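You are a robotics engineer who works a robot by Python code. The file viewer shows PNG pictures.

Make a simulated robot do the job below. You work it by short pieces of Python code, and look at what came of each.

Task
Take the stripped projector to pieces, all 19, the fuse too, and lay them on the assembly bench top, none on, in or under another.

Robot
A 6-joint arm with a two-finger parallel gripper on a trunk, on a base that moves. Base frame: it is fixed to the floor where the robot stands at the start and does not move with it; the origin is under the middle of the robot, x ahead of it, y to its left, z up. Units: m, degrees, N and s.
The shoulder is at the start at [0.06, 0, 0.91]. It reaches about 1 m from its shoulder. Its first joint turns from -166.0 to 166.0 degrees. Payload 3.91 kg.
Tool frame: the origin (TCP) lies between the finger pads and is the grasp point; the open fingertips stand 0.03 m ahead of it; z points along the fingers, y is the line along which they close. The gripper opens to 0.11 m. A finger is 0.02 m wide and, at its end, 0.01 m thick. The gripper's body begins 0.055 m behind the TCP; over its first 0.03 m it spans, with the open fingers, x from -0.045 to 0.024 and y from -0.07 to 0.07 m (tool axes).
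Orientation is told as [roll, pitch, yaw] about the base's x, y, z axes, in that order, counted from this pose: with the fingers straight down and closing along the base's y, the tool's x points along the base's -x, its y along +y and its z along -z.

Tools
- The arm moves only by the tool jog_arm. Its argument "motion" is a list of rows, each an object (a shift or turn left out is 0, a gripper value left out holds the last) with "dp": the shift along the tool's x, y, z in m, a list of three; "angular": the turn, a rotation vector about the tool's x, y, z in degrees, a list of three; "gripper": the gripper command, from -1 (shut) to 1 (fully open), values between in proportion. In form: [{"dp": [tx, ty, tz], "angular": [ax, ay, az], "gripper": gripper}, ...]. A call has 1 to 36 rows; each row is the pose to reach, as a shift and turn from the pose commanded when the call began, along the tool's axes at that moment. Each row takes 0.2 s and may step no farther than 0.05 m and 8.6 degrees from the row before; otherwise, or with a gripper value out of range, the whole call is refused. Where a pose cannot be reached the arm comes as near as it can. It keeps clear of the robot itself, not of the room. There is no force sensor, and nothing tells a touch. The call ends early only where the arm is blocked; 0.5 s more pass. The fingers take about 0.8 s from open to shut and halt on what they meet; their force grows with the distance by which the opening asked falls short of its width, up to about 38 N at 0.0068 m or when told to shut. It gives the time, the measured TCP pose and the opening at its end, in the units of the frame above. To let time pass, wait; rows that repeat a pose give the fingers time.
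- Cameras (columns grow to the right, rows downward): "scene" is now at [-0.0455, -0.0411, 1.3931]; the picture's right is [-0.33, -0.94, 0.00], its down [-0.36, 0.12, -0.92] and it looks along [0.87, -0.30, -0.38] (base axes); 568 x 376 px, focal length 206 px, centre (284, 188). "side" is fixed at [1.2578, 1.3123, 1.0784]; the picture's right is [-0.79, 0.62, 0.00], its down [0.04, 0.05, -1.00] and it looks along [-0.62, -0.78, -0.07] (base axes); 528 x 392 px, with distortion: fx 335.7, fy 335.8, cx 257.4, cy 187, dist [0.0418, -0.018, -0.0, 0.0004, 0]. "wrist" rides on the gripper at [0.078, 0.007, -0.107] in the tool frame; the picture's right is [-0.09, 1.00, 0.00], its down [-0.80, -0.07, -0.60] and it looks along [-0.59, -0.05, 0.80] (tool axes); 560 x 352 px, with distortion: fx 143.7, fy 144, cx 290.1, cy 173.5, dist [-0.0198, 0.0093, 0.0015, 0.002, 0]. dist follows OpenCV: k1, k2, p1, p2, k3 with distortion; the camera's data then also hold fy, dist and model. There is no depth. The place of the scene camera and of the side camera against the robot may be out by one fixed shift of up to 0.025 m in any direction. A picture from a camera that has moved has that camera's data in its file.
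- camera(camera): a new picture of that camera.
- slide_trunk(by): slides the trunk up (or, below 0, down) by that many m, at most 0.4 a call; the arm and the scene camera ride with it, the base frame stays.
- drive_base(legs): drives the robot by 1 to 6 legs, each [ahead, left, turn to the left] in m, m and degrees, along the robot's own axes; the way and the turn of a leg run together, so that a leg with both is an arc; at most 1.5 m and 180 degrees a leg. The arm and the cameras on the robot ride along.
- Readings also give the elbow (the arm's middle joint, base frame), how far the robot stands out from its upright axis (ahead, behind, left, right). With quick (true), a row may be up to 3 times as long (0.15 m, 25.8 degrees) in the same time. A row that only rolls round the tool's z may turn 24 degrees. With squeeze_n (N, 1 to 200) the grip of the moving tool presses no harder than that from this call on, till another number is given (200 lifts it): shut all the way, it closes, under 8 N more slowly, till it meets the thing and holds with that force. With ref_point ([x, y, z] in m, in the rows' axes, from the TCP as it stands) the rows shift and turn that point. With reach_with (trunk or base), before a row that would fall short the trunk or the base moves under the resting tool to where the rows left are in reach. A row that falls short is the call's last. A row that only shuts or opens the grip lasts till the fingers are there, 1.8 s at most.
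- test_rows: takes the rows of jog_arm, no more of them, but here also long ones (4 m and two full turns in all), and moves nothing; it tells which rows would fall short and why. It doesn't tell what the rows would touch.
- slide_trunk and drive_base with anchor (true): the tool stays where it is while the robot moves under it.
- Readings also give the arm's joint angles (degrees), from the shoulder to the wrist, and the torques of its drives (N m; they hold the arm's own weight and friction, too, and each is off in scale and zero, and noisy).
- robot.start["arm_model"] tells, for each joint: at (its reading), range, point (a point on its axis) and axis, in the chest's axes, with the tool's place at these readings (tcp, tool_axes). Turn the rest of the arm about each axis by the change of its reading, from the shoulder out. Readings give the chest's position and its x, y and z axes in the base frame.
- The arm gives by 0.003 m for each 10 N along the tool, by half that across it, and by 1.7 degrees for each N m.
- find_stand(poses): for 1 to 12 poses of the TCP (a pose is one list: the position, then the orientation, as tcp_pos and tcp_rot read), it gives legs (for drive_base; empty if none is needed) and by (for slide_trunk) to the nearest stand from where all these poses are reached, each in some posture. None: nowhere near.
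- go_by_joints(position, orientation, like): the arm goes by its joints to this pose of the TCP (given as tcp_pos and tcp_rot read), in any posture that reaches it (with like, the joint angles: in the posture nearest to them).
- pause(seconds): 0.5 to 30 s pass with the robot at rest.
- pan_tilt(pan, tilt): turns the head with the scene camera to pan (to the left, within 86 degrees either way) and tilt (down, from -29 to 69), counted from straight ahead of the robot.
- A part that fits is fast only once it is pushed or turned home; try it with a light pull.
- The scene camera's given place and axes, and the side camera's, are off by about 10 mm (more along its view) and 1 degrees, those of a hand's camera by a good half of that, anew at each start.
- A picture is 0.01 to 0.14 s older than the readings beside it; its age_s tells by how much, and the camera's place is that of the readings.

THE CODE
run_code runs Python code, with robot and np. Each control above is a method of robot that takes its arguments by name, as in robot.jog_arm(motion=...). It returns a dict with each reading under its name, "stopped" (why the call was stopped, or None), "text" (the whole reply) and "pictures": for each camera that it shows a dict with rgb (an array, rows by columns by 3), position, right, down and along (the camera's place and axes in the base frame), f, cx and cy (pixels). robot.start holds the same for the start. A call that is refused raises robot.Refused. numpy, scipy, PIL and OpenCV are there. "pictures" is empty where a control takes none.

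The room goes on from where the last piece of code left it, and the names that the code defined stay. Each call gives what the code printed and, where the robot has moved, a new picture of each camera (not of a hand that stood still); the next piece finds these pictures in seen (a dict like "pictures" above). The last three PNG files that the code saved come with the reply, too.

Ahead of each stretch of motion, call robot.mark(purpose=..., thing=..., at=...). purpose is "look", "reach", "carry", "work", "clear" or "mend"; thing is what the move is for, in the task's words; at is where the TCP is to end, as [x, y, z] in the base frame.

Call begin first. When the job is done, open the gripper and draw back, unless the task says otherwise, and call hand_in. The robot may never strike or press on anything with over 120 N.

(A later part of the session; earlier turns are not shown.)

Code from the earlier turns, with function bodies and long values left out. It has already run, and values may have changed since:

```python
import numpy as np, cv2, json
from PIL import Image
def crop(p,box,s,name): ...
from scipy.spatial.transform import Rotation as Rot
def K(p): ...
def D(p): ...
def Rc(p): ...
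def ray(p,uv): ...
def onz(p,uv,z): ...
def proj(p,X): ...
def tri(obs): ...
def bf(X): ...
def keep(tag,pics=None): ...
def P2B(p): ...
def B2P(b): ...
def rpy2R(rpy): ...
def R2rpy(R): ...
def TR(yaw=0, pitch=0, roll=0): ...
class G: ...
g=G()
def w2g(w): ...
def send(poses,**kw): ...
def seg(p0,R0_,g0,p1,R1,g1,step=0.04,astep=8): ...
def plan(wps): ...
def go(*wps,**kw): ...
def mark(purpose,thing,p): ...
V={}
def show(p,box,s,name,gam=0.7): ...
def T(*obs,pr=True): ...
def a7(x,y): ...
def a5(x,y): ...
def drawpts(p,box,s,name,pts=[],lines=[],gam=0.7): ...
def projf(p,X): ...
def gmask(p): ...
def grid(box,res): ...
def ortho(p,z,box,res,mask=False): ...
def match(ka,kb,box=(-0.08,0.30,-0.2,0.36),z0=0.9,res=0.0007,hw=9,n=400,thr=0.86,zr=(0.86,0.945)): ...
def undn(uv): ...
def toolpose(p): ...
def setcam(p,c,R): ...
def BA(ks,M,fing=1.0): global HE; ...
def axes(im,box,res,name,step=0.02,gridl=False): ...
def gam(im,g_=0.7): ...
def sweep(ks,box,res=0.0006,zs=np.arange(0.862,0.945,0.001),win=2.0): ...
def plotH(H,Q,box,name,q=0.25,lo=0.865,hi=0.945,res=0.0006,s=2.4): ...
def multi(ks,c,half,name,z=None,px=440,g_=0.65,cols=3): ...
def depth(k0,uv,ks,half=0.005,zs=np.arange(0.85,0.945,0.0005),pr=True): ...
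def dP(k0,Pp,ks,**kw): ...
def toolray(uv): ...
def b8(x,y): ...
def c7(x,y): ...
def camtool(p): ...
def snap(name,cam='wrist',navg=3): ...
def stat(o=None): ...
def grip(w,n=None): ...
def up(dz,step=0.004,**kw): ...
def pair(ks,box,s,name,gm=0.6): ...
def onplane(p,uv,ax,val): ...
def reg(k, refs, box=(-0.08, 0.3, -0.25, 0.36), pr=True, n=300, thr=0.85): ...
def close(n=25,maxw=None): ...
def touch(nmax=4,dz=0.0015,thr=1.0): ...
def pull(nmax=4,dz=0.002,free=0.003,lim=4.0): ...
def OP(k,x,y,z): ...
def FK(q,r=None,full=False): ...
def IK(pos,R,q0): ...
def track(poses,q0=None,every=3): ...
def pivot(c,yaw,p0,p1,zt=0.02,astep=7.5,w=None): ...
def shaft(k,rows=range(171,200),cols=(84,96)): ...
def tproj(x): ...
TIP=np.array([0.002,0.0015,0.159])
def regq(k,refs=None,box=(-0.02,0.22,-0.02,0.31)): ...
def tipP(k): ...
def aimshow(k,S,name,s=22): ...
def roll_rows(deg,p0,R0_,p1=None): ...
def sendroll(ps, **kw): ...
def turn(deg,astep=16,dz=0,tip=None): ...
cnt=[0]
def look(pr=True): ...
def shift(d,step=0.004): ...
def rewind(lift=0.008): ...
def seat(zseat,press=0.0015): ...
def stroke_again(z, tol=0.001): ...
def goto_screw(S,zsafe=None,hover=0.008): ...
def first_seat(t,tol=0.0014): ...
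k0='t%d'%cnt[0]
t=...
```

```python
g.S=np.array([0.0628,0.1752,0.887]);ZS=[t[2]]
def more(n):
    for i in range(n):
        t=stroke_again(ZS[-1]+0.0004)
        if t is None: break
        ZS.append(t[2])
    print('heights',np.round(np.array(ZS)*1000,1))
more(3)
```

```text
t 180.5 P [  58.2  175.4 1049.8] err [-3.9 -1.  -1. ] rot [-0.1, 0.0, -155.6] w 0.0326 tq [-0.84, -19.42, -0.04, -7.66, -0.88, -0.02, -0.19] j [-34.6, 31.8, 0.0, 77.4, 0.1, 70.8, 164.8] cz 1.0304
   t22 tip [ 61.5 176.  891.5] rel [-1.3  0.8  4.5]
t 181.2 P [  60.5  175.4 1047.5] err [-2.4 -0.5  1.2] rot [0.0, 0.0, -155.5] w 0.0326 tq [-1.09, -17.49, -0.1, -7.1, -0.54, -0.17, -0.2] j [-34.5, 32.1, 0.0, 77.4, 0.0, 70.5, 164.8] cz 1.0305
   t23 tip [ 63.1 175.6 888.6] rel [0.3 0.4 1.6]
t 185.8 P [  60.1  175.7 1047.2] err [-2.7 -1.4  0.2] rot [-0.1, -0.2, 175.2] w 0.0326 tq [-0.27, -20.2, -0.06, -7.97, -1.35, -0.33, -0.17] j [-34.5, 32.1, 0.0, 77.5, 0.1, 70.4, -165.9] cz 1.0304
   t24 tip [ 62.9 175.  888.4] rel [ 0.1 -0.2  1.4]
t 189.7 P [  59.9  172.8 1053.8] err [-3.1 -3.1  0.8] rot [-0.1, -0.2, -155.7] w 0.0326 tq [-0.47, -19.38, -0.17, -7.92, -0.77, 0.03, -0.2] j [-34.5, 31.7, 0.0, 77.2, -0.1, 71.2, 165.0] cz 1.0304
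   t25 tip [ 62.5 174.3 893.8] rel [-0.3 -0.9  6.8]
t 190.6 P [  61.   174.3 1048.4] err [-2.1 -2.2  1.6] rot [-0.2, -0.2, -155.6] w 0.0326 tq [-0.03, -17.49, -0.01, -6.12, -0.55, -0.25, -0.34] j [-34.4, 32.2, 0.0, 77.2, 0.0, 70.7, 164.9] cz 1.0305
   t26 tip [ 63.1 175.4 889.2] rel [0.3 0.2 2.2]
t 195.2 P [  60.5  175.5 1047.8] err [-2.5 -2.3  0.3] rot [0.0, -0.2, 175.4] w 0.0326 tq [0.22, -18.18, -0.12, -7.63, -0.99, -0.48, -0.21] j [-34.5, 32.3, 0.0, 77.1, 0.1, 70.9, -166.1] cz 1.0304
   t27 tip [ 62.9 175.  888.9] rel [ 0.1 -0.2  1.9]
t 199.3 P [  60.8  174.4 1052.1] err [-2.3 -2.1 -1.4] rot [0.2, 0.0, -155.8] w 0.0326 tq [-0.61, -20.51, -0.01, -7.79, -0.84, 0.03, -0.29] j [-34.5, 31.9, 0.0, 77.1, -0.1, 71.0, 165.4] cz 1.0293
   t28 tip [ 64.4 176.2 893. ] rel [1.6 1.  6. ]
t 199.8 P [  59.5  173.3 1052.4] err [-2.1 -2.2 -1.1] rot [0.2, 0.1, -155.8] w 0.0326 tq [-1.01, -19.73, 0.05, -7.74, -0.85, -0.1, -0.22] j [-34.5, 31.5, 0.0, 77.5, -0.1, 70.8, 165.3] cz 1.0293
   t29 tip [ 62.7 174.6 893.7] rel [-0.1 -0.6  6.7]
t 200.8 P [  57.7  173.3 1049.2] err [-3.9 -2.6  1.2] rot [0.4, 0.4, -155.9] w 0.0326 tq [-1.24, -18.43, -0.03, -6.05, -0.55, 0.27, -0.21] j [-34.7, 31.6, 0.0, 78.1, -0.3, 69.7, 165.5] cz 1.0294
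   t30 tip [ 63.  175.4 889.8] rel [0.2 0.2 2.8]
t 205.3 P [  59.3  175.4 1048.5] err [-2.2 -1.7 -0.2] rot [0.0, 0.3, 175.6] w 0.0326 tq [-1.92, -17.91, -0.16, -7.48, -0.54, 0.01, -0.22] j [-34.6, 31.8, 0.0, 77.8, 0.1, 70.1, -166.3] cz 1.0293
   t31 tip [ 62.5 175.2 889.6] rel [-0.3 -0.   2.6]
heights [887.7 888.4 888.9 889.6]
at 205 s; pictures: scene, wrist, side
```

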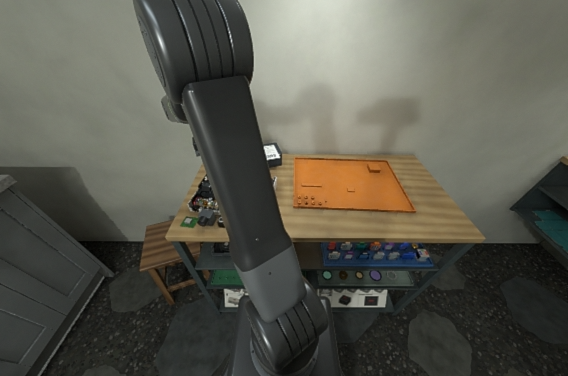

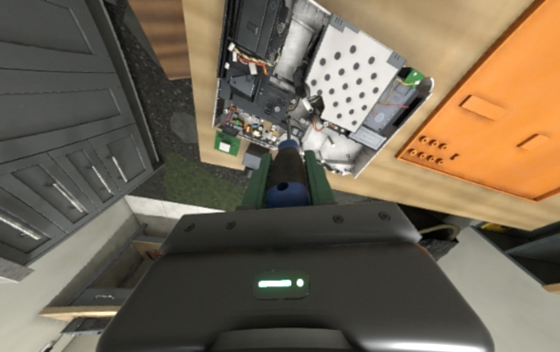

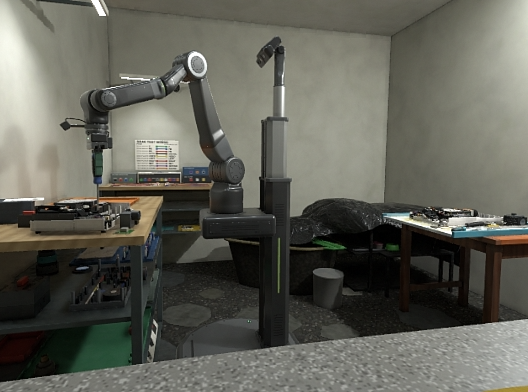

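```python
more(1)
```

```text
t 209.2 P [  58.5  175.5 1054.6] err [-3.1 -0.4 -0.1] rot [-0.4, 0.2, -155.3] w 0.0321 tq [-1.12, -19.47, 0.03, -7.79, -0.94, -0.12, -0.28] j [-34.5, 31.5, 0.0, 77.0, 0.3, 71.4, 164.7] cz 1.0293
   t32 tip [ 61.2 176.7 895.8] rel [-1.6  1.5  8.8]
t 210.0 P [  61.   172.4 1053.9] err [-2.3 -2.  -0.8] rot [-0.3, 0.1, -155.9] w 0.0321 tq [-0.86, -19.8, -0.15, -8.12, -0.93, -0.04, -0.29] j [-34.2, 31.6, 0.0, 76.9, 0.3, 71.5, 164.8] cz 1.0293
   t33 tip [ 63.  174.1 895.8] rel [ 0.2 -1.1  8.8]
t 210.7 P [  61.   173.9 1050.4] err [-2.1 -1.2  2.7] rot [-0.3, 0.2, -155.8] w 0.0321 tq [0.2, -17.64, -0.05, -5.94, -0.61, -0.09, -0.3] j [-34.2, 31.9, 0.0, 77.4, 0.4, 70.6, 164.7] cz 1.0294
   t34 tip [ 62.9 174.9 890.4] rel [ 0.1 -0.3  3.4]
t 216.8 P [  60.7  173.6 1048.9] err [-2.3 -2.8  0.5] rot [-0.3, -0.1, 175.0] w 0.0321 tq [-0.4, -19.75, -0.04, -8.03, -1.39, -0.08, -0.23] j [-34.3, 32.0, 0.0, 77.3, 0.4, 70.7, -166.0] cz 1.0293
   t35 tip [ 62.9 174.5 889.6] rel [ 0.1 -0.7  2.6]
heights [887.7 888.4 888.9 889.6 889.6]
at 217 s; pictures: scene, wrist, side
```

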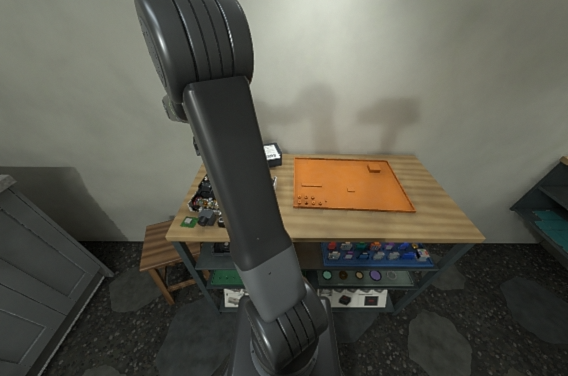

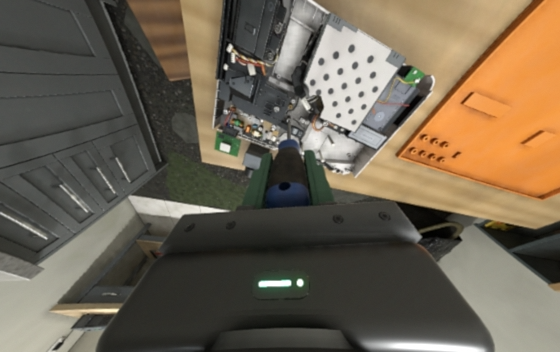

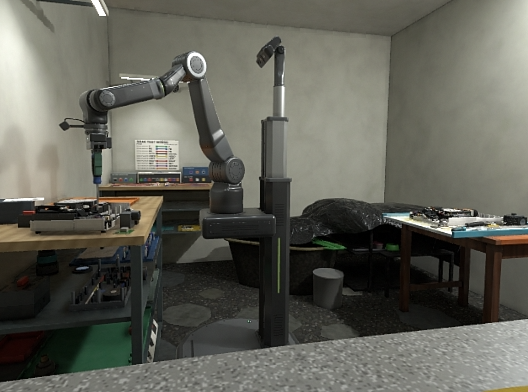

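```python
pair(['t16','t31','t35'],(262,112,316,205),9,'a.png',0.6)
for a in('t16','t31','t35'):
    im=V[a]['rgb'].astype(float);bl=np.clip(im[...,2]-im[...,0]-12,0,25)[134:152,272:304];yy,xx=np.mgrid[134:152,272:304];print(a,(bl*xx).sum()/bl.sum(),(bl*yy).sum()/bl.sum(),bl.sum())
multi(['w3','l4','d1','t31','t17','e2'],[0.031,0.284,0.879],0.018,'b.png',px=440,g_=0.6)
multi(['w3','l4','d1','t31','t17','e2'],[0.038,0.196,0.882],0.018,'c.png',px=440,g_=0.8)
```

```text
t16 288.9088851160158 143.1262026032824 1767.0
t31 288.50492182976257 143.06543138390273 1727.0
t35 288.4995462794918 143.20417422867513 2204.0
at 217 s; pictures: a.png, b.png, c.png
```

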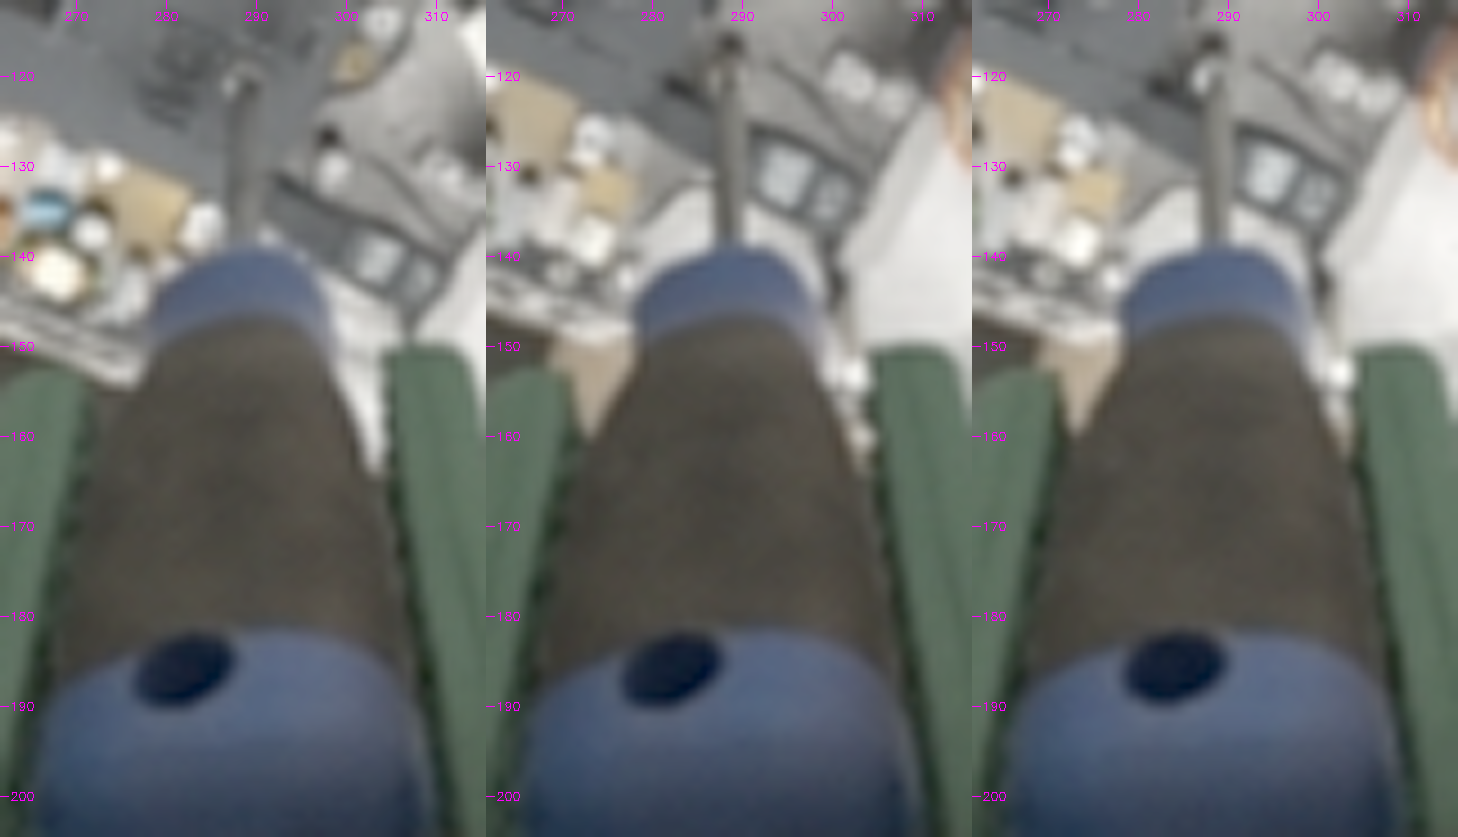

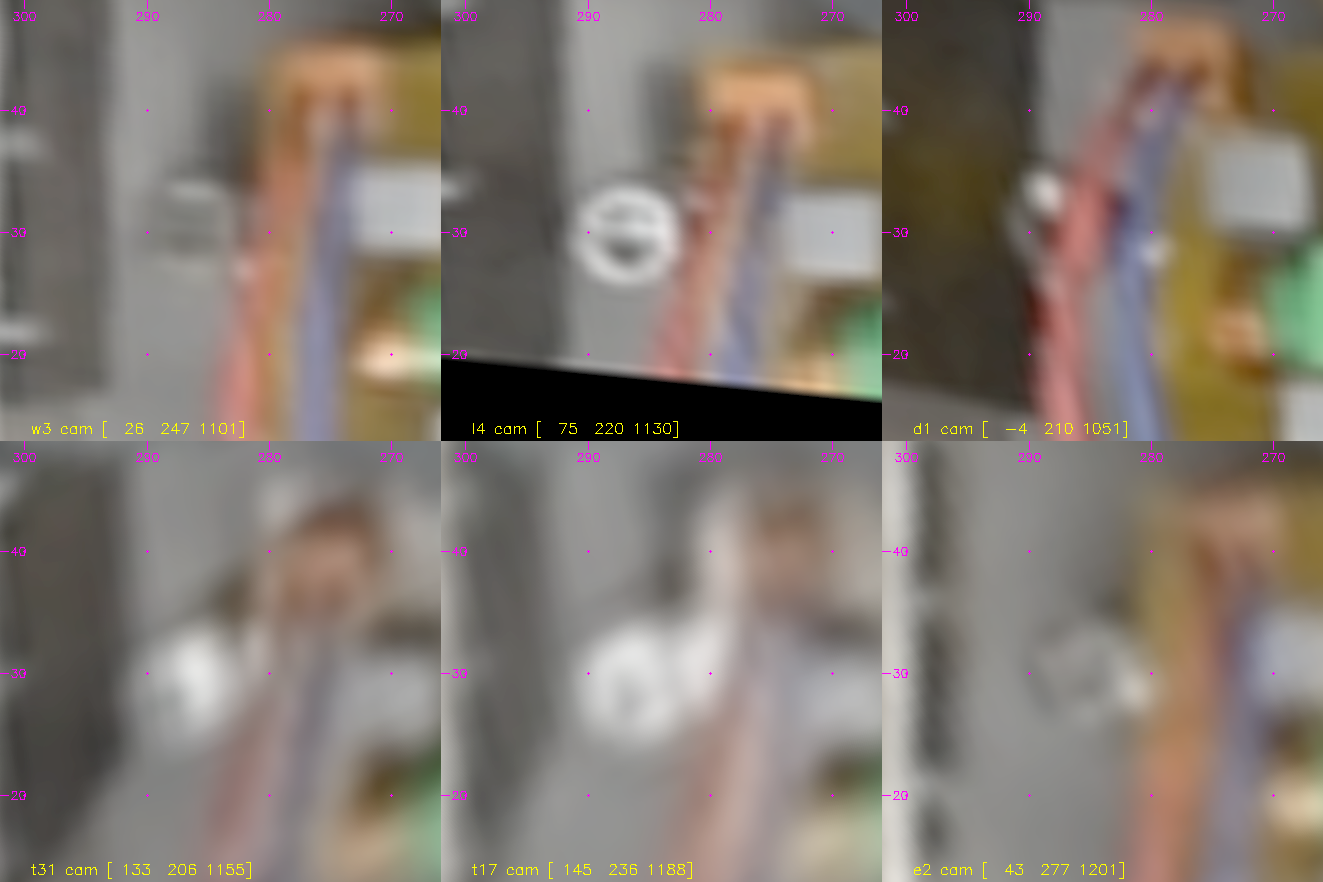

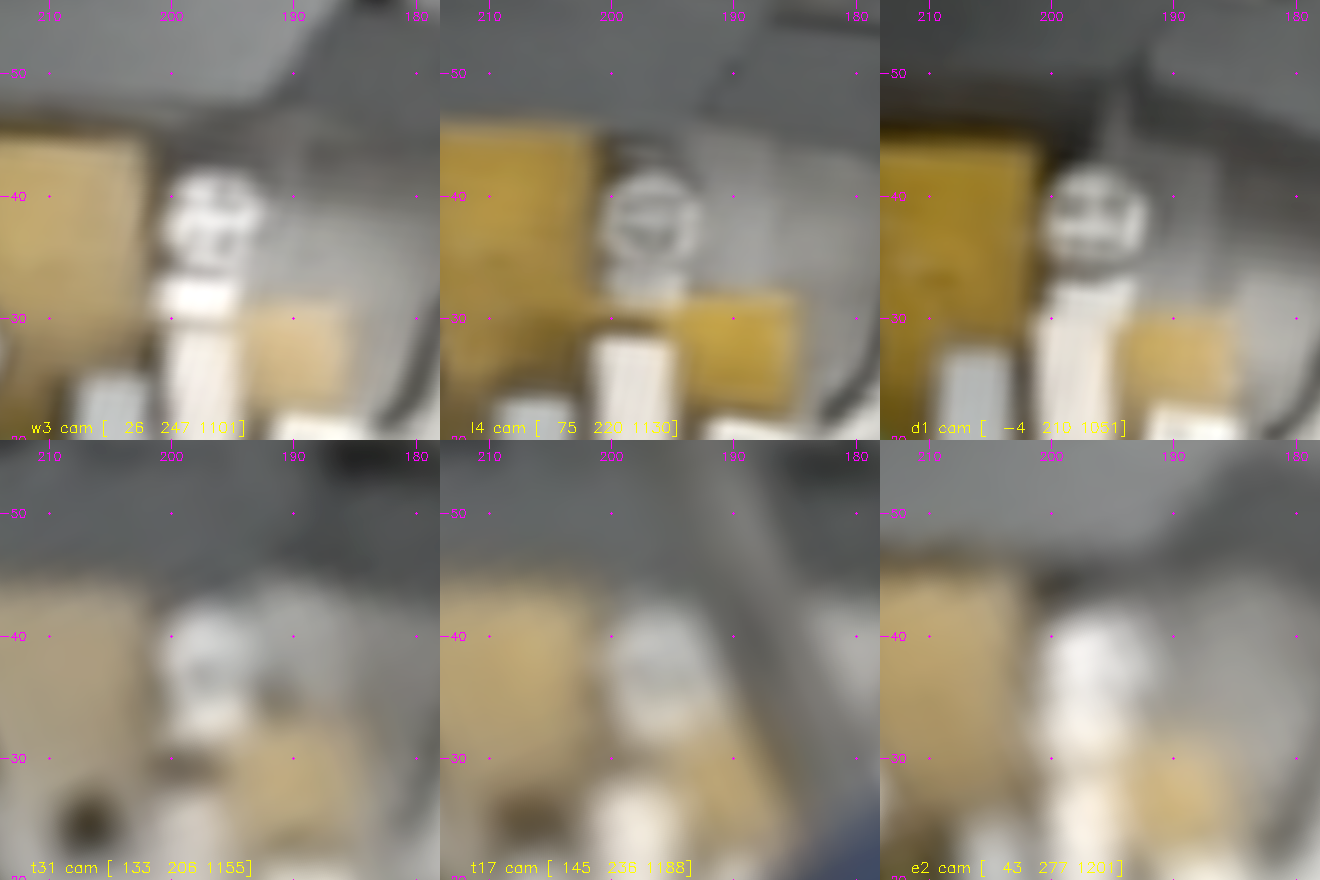

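```python
mark('reach','screw',[0.087,0.121,1.075])
go({'p':B2P(g.pos)+[0,0,0.01],'step':0.005},{'p':B2P(g.pos)+[0,0,0.048],'step':0.02})
t=goto_screw([0.0897,0.1217,0.915],zsafe=0.937)
aimshow('t%d'%cnt[0],g.S+[0,0,0.001],'b.png')
mark('work','screw',[0.087,0.121,1.074])
t=first_seat(t);aimshow('t%d'%cnt[0],g.S+[0,0,0.001],'a.png')
```

```text
t 218.1 P [  59.   174.9 1095.6] err [-4.  -1.5 -0.8] rot [0.0, 0.1, 174.7] w 0.0321 tq [-0.53, -18.85, -0.39, -8.55, -0.86, 0.02, -0.24] j [-34.6, 29.4, 0.0, 73.2, 0.0, 77.4, -165.3] cz 1.0293
t 222.0 P [  86.6  118.4 1081.4] err [-1.5 -3.5 -0.6] rot [0.1, -0.2, -162.1] w 0.0321 tq [-0.23, -18.95, 0.13, -8.23, -0.88, -0.05, -0.3] j [-27.8, 29.2, 0.0, 75.9, -0.1, 75.0, 164.8] cz 1.0293
   t36 tip [ 89.  118.8 923.9] rel [-0.7 -2.9  8.9]
t 222.8 P [  87.9  122.1 1079.4] err [-0.9 -2.6  0.3] rot [0.1, -0.2, -162.0] w 0.0321 tq [-0.59, -18.74, 0.04, -8.34, -0.8, 0.06, -0.24] j [-28.0, 29.6, 0.0, 75.8, -0.1, 74.7, 164.9] cz 1.0293
   t37 tip [ 90.  121.9 920.8] rel [0.3 0.2 5.8]
t 224.0 P [  85.6  120.9 1076.2] err [-2.9 -3.7  4.3] rot [0.4, 0.1, -162.3] w 0.0321 tq [-0.74, -13.53, -0.09, -4.94, 0.37, -0.5, -0.29] j [-28.1, 29.7, 0.0, 76.4, -0.4, 73.8, 165.5] cz 1.0298
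   t38 tip [ 90.2 120.8 917.7] rel [ 0.5 -0.9  2.7]
at 224 s; pictures: scene, wrist, side, b.png, a.png
```

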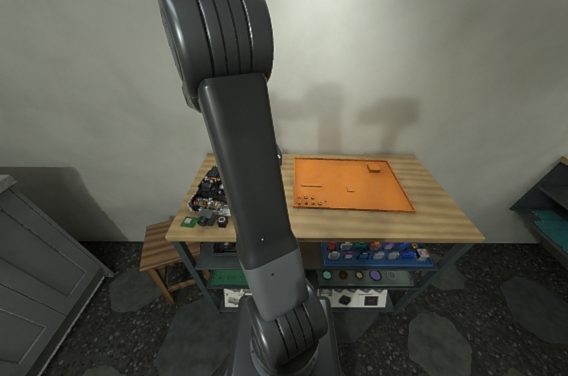

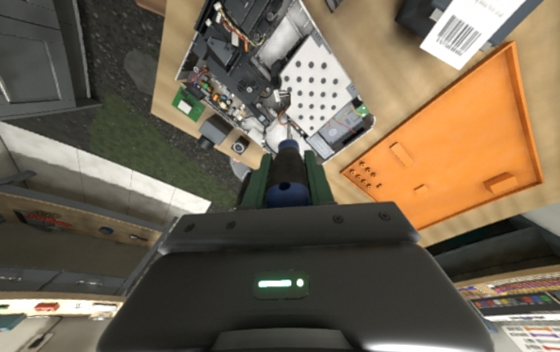

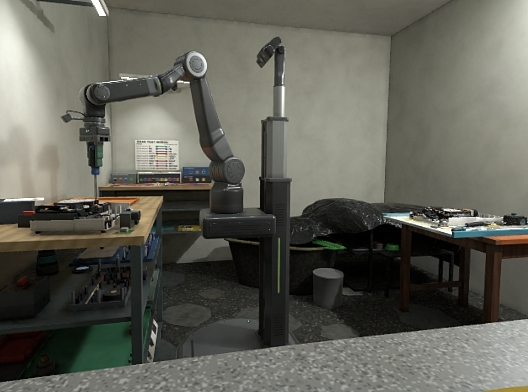

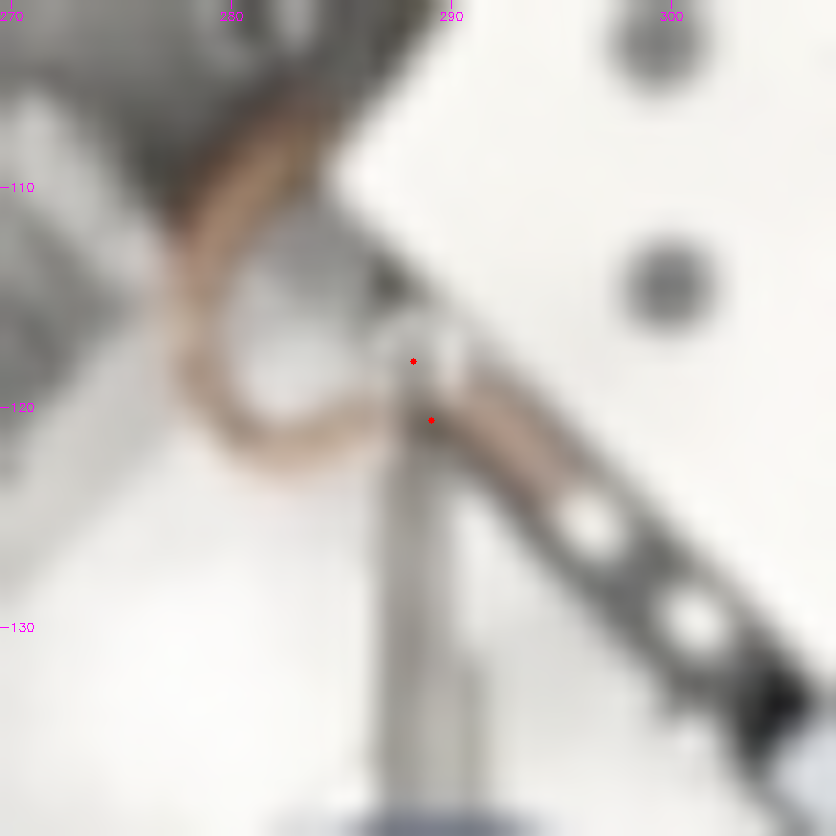

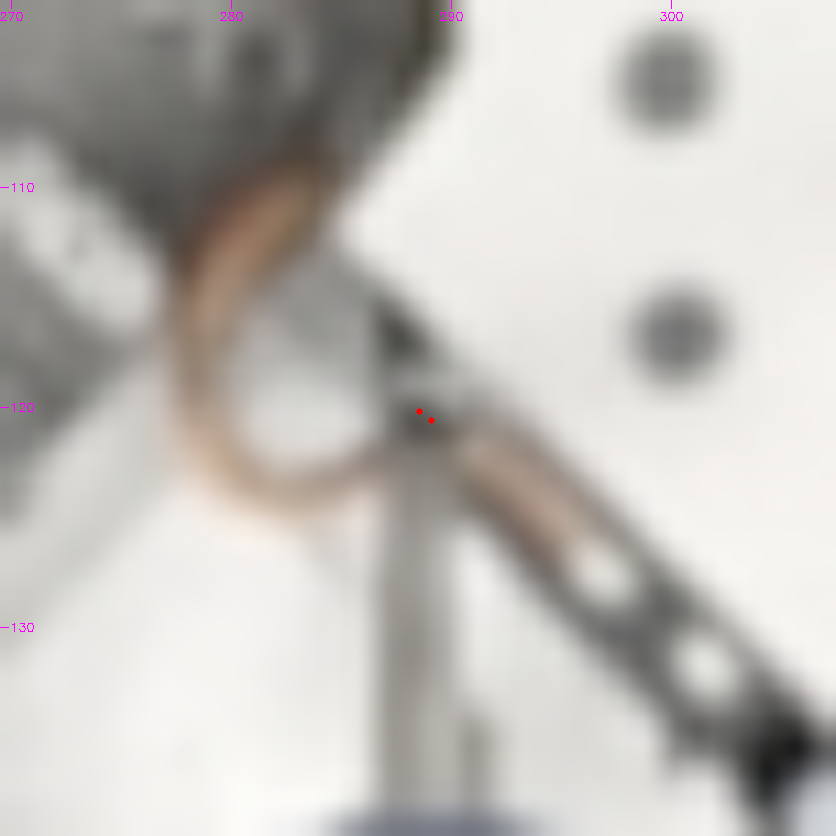

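```python
turn(100,dz=0.0015);look();k0='t%d'%cnt[0]
turn(80);t=look();k1='t%d'%cnt[0]
pair([k0,k1],(274,106,304,140),20,'a.png',0.7)
```

```text
t 225.8 P [  89.4  120.5 1075.5] err [-2.7 -2.5  2.1] rot [0.3, -0.3, -62.6] w 0.0321 tq [-1.25, -16.15, -0.3, -6.11, -0.59, 0.31, -0.29] j [-27.7, 29.8, 0.0, 76.1, -0.1, 73.6, 65.2] cz 1.03
   t39 tip [ 89.9 122.6 916.3] rel [0.2 0.9 1.3]
t 227.4 P [  91.5  124.1 1076.4] err [-1.9 -1.8  3. ] rot [0.1, 0.2, 17.9] w 0.0321 tq [-1.05, -16.39, -0.18, -6.6, -0.57, -0.21, -0.27] j [-27.9, 30.5, 0.0, 75.1, 0.1, 74.6, -15.2] cz 1.03
   t40 tip [ 88.7 122.6 916. ] rel [-1.   0.9  1. ]
at 227 s; pictures: scene, wrist, side, a.png
```

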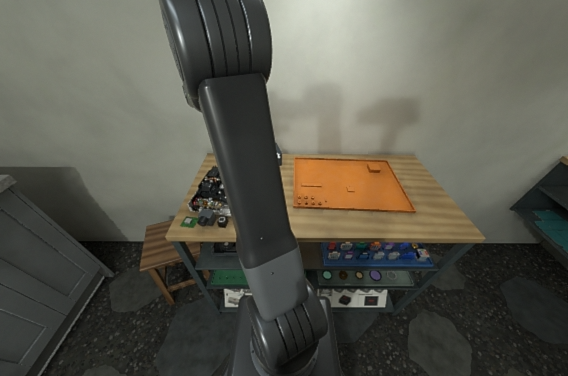

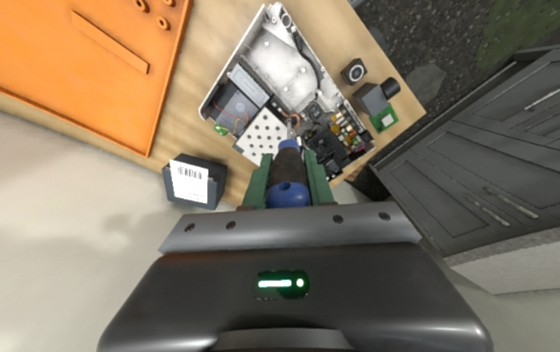

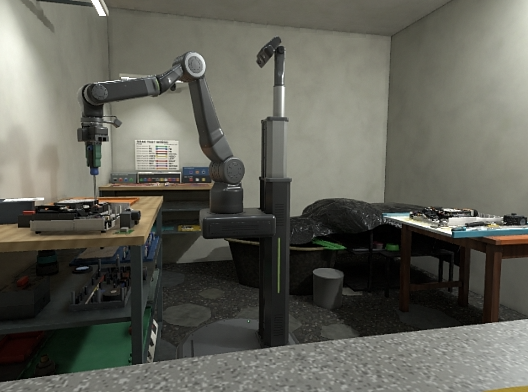

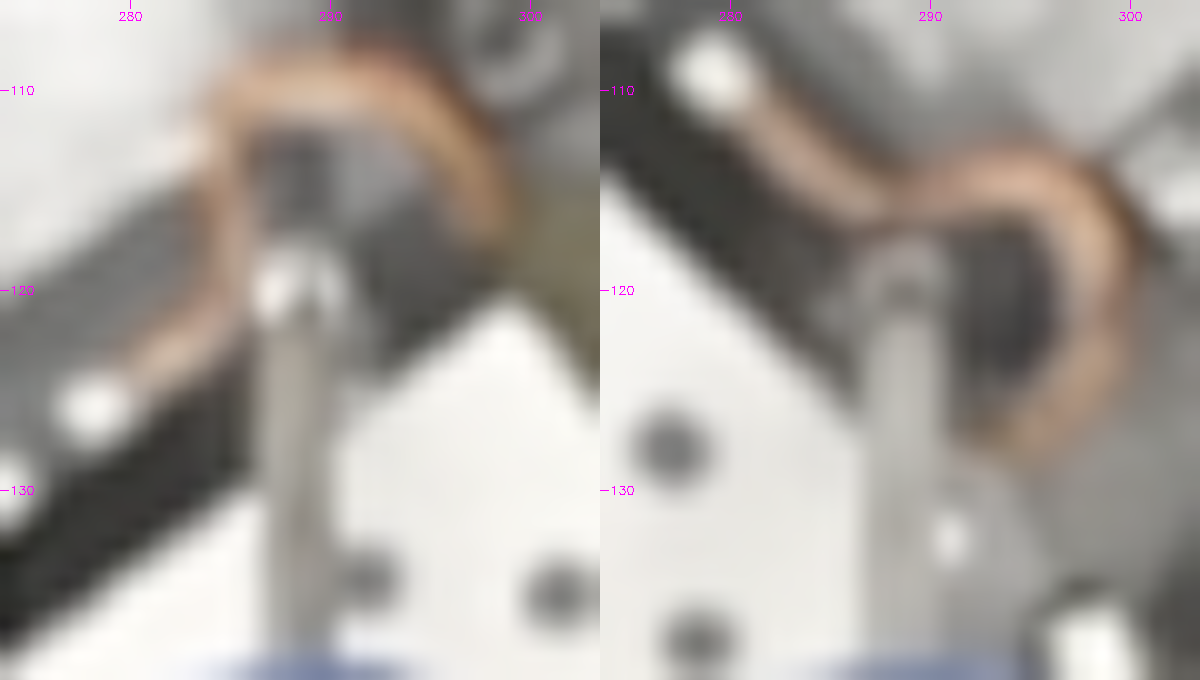

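```python
TIP=np.array([0.0022,0.0004,0.159]);g.S=np.array([0.0895,0.1217,0.915])
turn(g.r['joint angles'][6]+166,dz=0.001);t=look();ZS=[t[2]]
more(3)
```

```text
t 229.8 P [  87.6  122.4 1076.7] err [-1.9 -1.5  2.3] rot [0.0, -0.3, 168.6] w 0.0321 tq [-0.38, -16.96, -0.14, -6.58, -0.89, -0.61, -0.23] j [-27.9, 30.0, 0.0, 75.8, 0.0, 74.4, -165.8] cz 1.03
   t41 tip [ 89.9 121.6 917.4] rel [ 0.4 -0.1  2.4]
t 233.6 P [  89.   121.2 1079.8] err [-1.  -1.7 -0.6] rot [0.2, 0.2, -162.3] w 0.0318 tq [-0.41, -19.03, 0.05, -7.98, -0.93, -0.12, -0.3] j [-28.0, 29.6, 0.0, 75.7, -0.2, 74.6, 165.3] cz 1.03
   t42 tip [ 91.3 122.9 921.9] rel [1.8 1.2 6.9]
t 234.1 P [  85.9  120.7 1080.9] err [-2.4 -1.   0.5] rot [0.3, 0.2, -162.2] w 0.0318 tq [-0.92, -19.32, -0.08, -8.0, -0.9, -0.11, -0.28] j [-28.0, 29.3, 0.0, 76.1, -0.2, 74.4, 165.2] cz 1.03
   t43 tip [ 89.5 122.2 921.5] rel [0.  0.5 6.5]
t 235.2 P [  86.7  119.3 1078.2] err [-1.5 -2.1  2.7] rot [0.2, 0.2, -162.2] w 0.0318 tq [-0.41, -16.46, -0.03, -6.02, -0.37, 0.3, -0.27] j [-27.9, 29.4, 0.0, 76.5, -0.2, 73.7, 165.0] cz 1.0301
   t44 tip [ 89.8 121.8 918.6] rel [0.3 0.1 3.6]
t 239.8 P [  86.2  119.6 1077.9] err [-1.5 -2.8  1.7] rot [-0.2, 0.3, 168.8] w 0.0318 tq [-0.75, -17.35, -0.36, -6.59, -0.76, 0.1, -0.24] j [-27.9, 29.4, 0.0, 76.6, 0.1, 73.6, -166.1] cz 1.0301
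   t45 tip [ 89.9 121.5 918. ] rel [ 0.4 -0.2  3. ]
t 243.9 P [  85.4  119.3 1081.9] err [-2.8 -2.1 -0.3] rot [0.0, -0.2, -162.0] w 0.0318 tq [-0.76, -18.82, -0.26, -8.41, -0.86, 0.0, -0.26] j [-27.8, 29.2, 0.0, 76.0, 0.0, 74.9, 164.7] cz 1.03
   t46 tip [ 87.4 120.4 923.1] rel [-2.1 -1.3  8.1]
t 244.5 P [  86.5  120.5 1080.5] err [-3.9 -2.2 -1.7] rot [0.0, -0.3, -162.6] w 0.0318 tq [-0.57, -19.45, -0.16, -8.02, -0.91, -0.16, -0.29] j [-27.8, 29.5, 0.0, 75.6, 0.0, 75.0, 165.2] cz 1.03
   t47 tip [ 89.2 121.4 922. ] rel [-0.3 -0.3  7. ]
t 245.3 P [  88.   121.4 1077.6] err [-2.5 -1.5  0.2] rot [0.0, -0.2, -162.5] w 0.0318 tq [-0.34, -18.93, -0.06, -8.43, -0.89, -0.12, -0.27] j [-27.8, 29.8, 0.0, 75.7, 0.0, 74.6, 165.2] cz 1.03
   t48 tip [ 89.9 121.8 919.3] rel [0.4 0.1 4.3]
t 249.9 P [  88.   124.  1079.6] err [-2.   0.1  1.5] rot [0.2, 0.3, 168.7] w 0.0318 tq [-0.59, -19.11, -0.17, -7.89, -1.1, -0.19, -0.3] j [-28.1, 29.6, 0.0, 75.8, -0.3, 74.3, -165.7] cz 1.03
   t49 tip [ 92.1 122.5 920.7] rel [2.6 0.8 5.7]
t 254.0 P [  88.8  120.8 1081.7] err [-1.8 -2.1 -2.4] rot [0.2, -0.1, -161.7] w 0.0318 tq [-0.47, -18.96, -0.06, -8.2, -0.98, -0.18, -0.26] j [-27.9, 29.5, 0.0, 75.3, -0.2, 75.2, 164.5] cz 1.03
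   t50 tip [ 91.2 122.1 924.6] rel [1.7 0.4 9.6]
t 254.6 P [  86.7  121.1 1082.8] err [-2.2 -1.4 -1.3] rot [0.2, -0.1, -161.6] w 0.0318 tq [-0.45, -19.35, 0.07, -8.1, -0.8, -0.08, -0.31] j [-28.0, 29.3, 0.0, 75.6, -0.2, 75.1, 164.6] cz 1.03
   t51 tip [ 88.8 122.2 924.7] rel [-0.7  0.5  9.7]
t 255.6 P [  85.6  120.5 1078.6] err [-3.7 -1.6 -0.8] rot [0.1, 0.0, -161.7] w 0.0318 tq [-0.36, -18.42, -0.06, -7.97, -1.02, 0.26, -0.25] j [-27.9, 29.3, 0.0, 76.4, -0.1, 74.2, 164.4] cz 1.03
   t52 tip [ 88.3 121.1 920. ] rel [-1.2 -0.6  5. ]
t 260.1 P [  87.4  121.1 1079.1] err [-1.4 -2.1 -1. ] rot [0.1, -0.2, 168.4] w 0.0312 tq [-0.93, -19.43, 0.05, -7.96, -0.98, -0.11, -0.21] j [-27.9, 29.6, 0.0, 75.8, -0.1, 74.6, -165.7] cz 1.03
   t53 tip [ 90.7 121.4 920.6] rel [ 1.2 -0.3  5.6]
heights [917.4 918.  920.7 920.6]
at 260 s; pictures: scene, wrist, side
```

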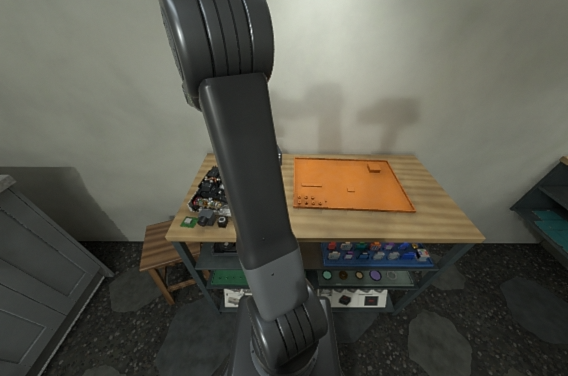

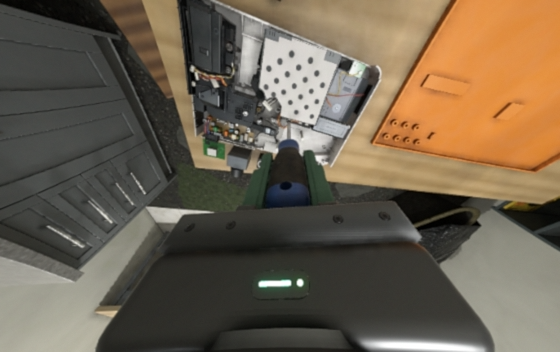

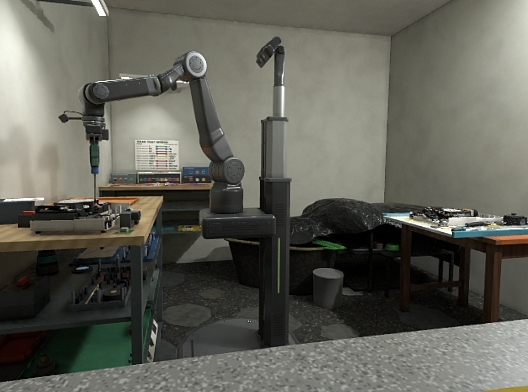

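```python
pair(['t38','t45','t49','t52','t53'],(272,110,304,205),9,'a.png',0.7)
pair(['t36','t46','t50','t51'],(278,110,300,140),17,'b.png',0.9)
print(tproj(TIP))
```

```text
[288.4964 120.5729]
at 260 s; pictures: a.png, b.png
```

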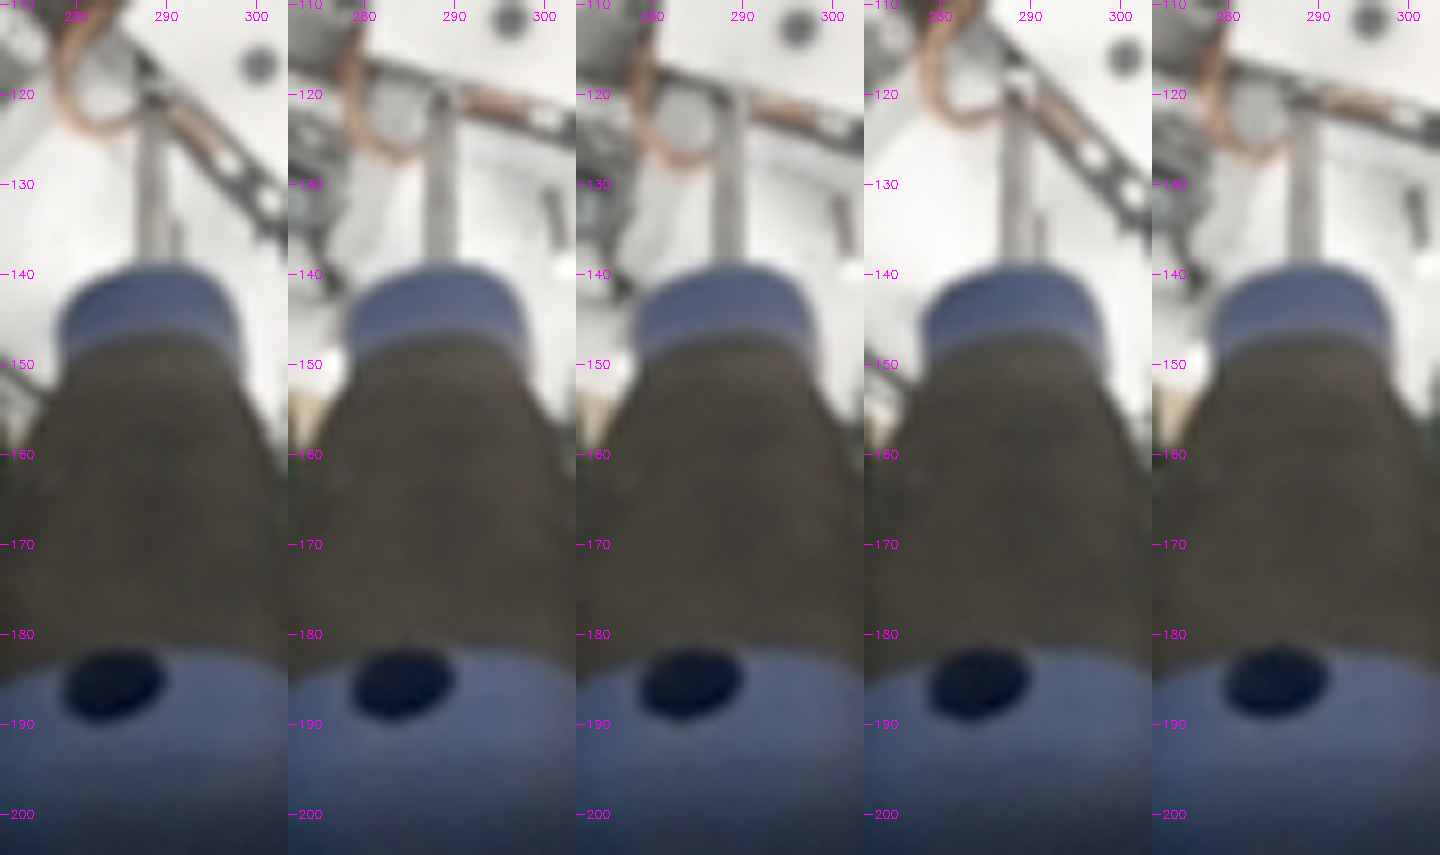

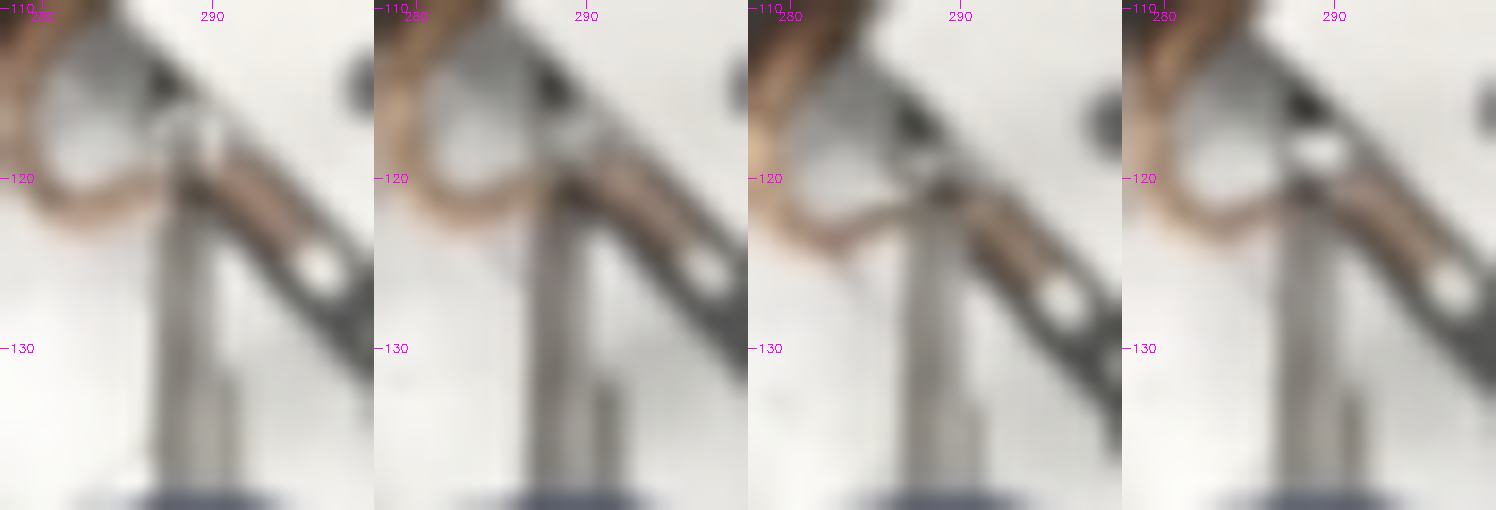

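```python
def cmdtip(): return B2P(g.pos+g.R@TIP)
def land(t,z,press=0.0026):
    tq0=g.r['joint torques'][1]
    for att in range(3):
        e_=g.S[:2]-t[:2]
        if np.linalg.norm(e_)>0.0022:
            shift([*(e_*0.85),0]);t=look();e_=g.S[:2]-t[:2]
        b=B2P(g.pos)+[*(e_*0.6),0];dz=z-press-cmdtip()[2]
        go({'p':b+[0,0,-0.001]},{'p':b+[0,0,dz],'step':0.003});t=look()
        if g.r['joint torques'][1]-tq0<1.2: shift([0,0,-0.0015]);t=look()
        if t[2]<z+0.0021 and np.linalg.norm(g.S[:2]-t[:2])<0.0015: return t
        print('   not in the recess');shift([0,0,z+0.0055-cmdtip()[2]]);t=look()
    return None
def stroke_again(z):
    c0=g.pos+g.R@TIP;deg=-(165-g.r['joint angles'][6]);h=z+0.0065-c0[2];p1=g.pos+[0,0,h+0.001]
    Rn_=roll_rows(deg,p1,g.R)[-1][1];rr=roll_rows(deg,p1,g.R,c0-Rn_@TIP+[0,0,h+0.001])
    sendroll([(g.pos+[0,0,h*0.55],g.R,g.grip),(p1,g.R,g.grip)]+rr+[(c0-Rn_@TIP+[0,0,h-0.001],Rn_,g.grip)])
    t=land(look(),z)
    if t is None: return None
    turn(g.r['joint angles'][6]+166,dz=0.0005);return look()
def more(n):
    for i in range(n):
        t=stroke_again(ZS[-1])
        if t is None or t[2]>ZS[-1]+0.0016: print('CHECK');break
        ZS.append(t[2])
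    print('heights',np.round(np.array(ZS)*1000,1))
ZS=[0.9174,0.9182];g.S=np.array([0.0897,0.1217,0.915])
more(2)
```

```text
t 264.2 P [  87.7  121.2 1082. ] err [-1.6 -1.  -0.7] rot [0.0, -0.1, -162.2] w 0.0312 tq [-0.43, -18.66, -0.09, -8.21, -0.78, 0.02, -0.32] j [-27.8, 29.3, 0.0, 75.6, 0.0, 75.0, 164.9] cz 1.03
   t54 tip [ 89.9 121.9 924.1] rel [0.2 0.2 9.1]
t 265.3 P [  86.2  118.7 1076.9] err [-3.  -3.3  2.3] rot [-0.3, 0.3, -162.2] w 0.0312 tq [0.33, -16.06, -0.1, -5.51, -0.84, -0.04, -0.29] j [-27.5, 29.5, 0.0, 76.2, 0.4, 74.0, 164.4] cz 1.0302
   t55 tip [ 89.6 121.6 918.9] rel [-0.1 -0.1  3.9]
t 269.9 P [  86.6  119.5 1076.2] err [-2.1 -3.6  1.1] rot [-0.3, 0.2, 168.1] w 0.0312 tq [-0.22, -16.69, -0.09, -6.11, -0.88, 0.08, -0.29] j [-27.8, 29.5, 0.0, 76.4, 0.3, 73.8, -165.5] cz 1.03
   t56 tip [ 89.7 121.6 918.5] rel [ 0.  -0.1  3.5]
t 274.1 P [  86.9  120.3 1083.1] err [-2.3 -1.7  0.1] rot [-0.1, -0.1, -162.3] w 0.0312 tq [-0.46, -18.79, -0.16, -7.99, -0.86, -0.15, -0.32] j [-27.8, 29.4, 0.0, 75.5, -0.1, 75.2, 164.8] cz 1.03
   t57 tip [ 89.5 121.1 924.2] rel [-0.2 -0.6  9.2]
t 275.2 P [  85.6  119.7 1077.9] err [-3.7 -2.7  3. ] rot [0.1, 0.1, -162.1] w 0.0312 tq [-0.2, -15.19, -0.23, -5.85, -0.36, 0.13, -0.26] j [-27.9, 29.6, 0.0, 76.2, -0.1, 74.1, 164.9] cz 1.0302
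   t58 tip [ 89.5 121.7 919.6] rel [-0.2  0.   4.6]
t 280.0 P [  86.3  121.3 1077.9] err [-2.5 -2.1  2.5] rot [0.1, 0.0, 168.7] w 0.0312 tq [-0.18, -17.16, -0.18, -6.31, -0.54, -0.07, -0.22] j [-27.9, 29.6, 0.0, 76.0, 0.0, 74.3, -166.0] cz 1.03
   t59 tip [ 89.8 121.7 918.8] rel [0.1 0.  3.8]
heights [917.4 918.2 918.5 918.8]
at 280 s; pictures: scene, wrist, side
```

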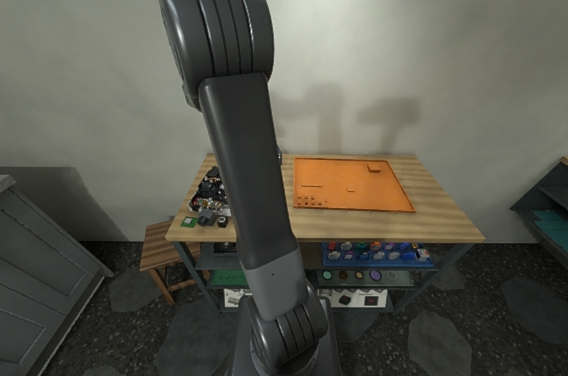

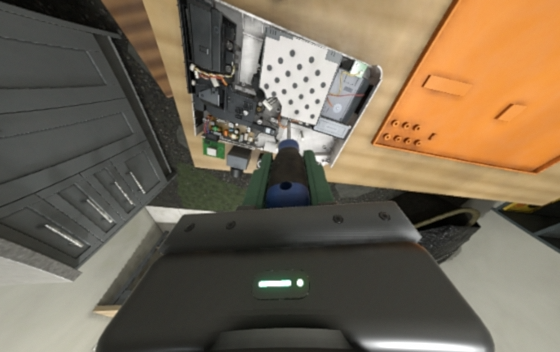

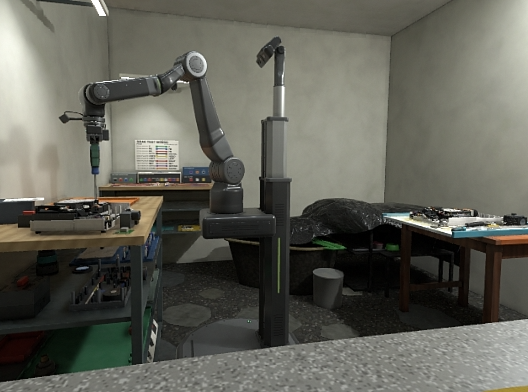

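```python
more(1)
multi(['w2','l4','l6','w5','e3','t17','t59','e1'],[0.150,0.233,0.910],(0.026,0.014),'a.png',px=190,cols=8,g_=0.5)
Image.open('a.png').resize((1520,int(353*1)),Image.LANCZOS).save('a.png')
multi(['w2','l1','l6','e3','t17','t59'],[0.150,0.233,0.910],(0.024,0.024),'b.png',px=480,cols=3,g_=0.5)
```

```text
t 283.9 P [  86.4  120.3 1081.8] err [-2.9 -2.1 -1.5] rot [-0.1, 0.0, -162.5] w 0.0311 tq [-0.12, -18.89, 0.13, -8.52, -0.81, 0.05, -0.26] j [-27.8, 29.2, 0.0, 75.8, 0.1, 74.9, 165.0] cz 1.03
   t60 tip [ 88.9 122.3 923.9] rel [-0.8  0.6  8.9]
t 284.9 P [  87.1  119.8 1078.5] err [-2.6 -2.2  3.3] rot [-0.2, 0.0, -162.4] w 0.0311 tq [-0.2, -14.15, -0.19, -5.52, -0.55, -0.45, -0.27] j [-27.6, 29.7, 0.0, 75.8, 0.3, 74.4, 164.6] cz 1.0302
   t61 tip [ 89.9 121.7 920. ] rel [ 0.2 -0.   5. ]
t 292.2 P [  85.9  121.3 1077.6] err [-3.3 -1.7  1.9] rot [-0.1, -0.1, 168.0] w 0.0311 tq [-0.03, -15.91, -0.23, -5.43, -0.42, -0.05, -0.26] j [-27.9, 29.7, 0.0, 75.9, 0.2, 74.4, -165.3] cz 1.0301
   t62 tip [ 89.7 121.9 919.1] rel [0.  0.2 4.1]
heights [917.4 918.2 918.5 918.8 919.1]
at 292 s; pictures: scene, wrist, side, a.png, b.png
```

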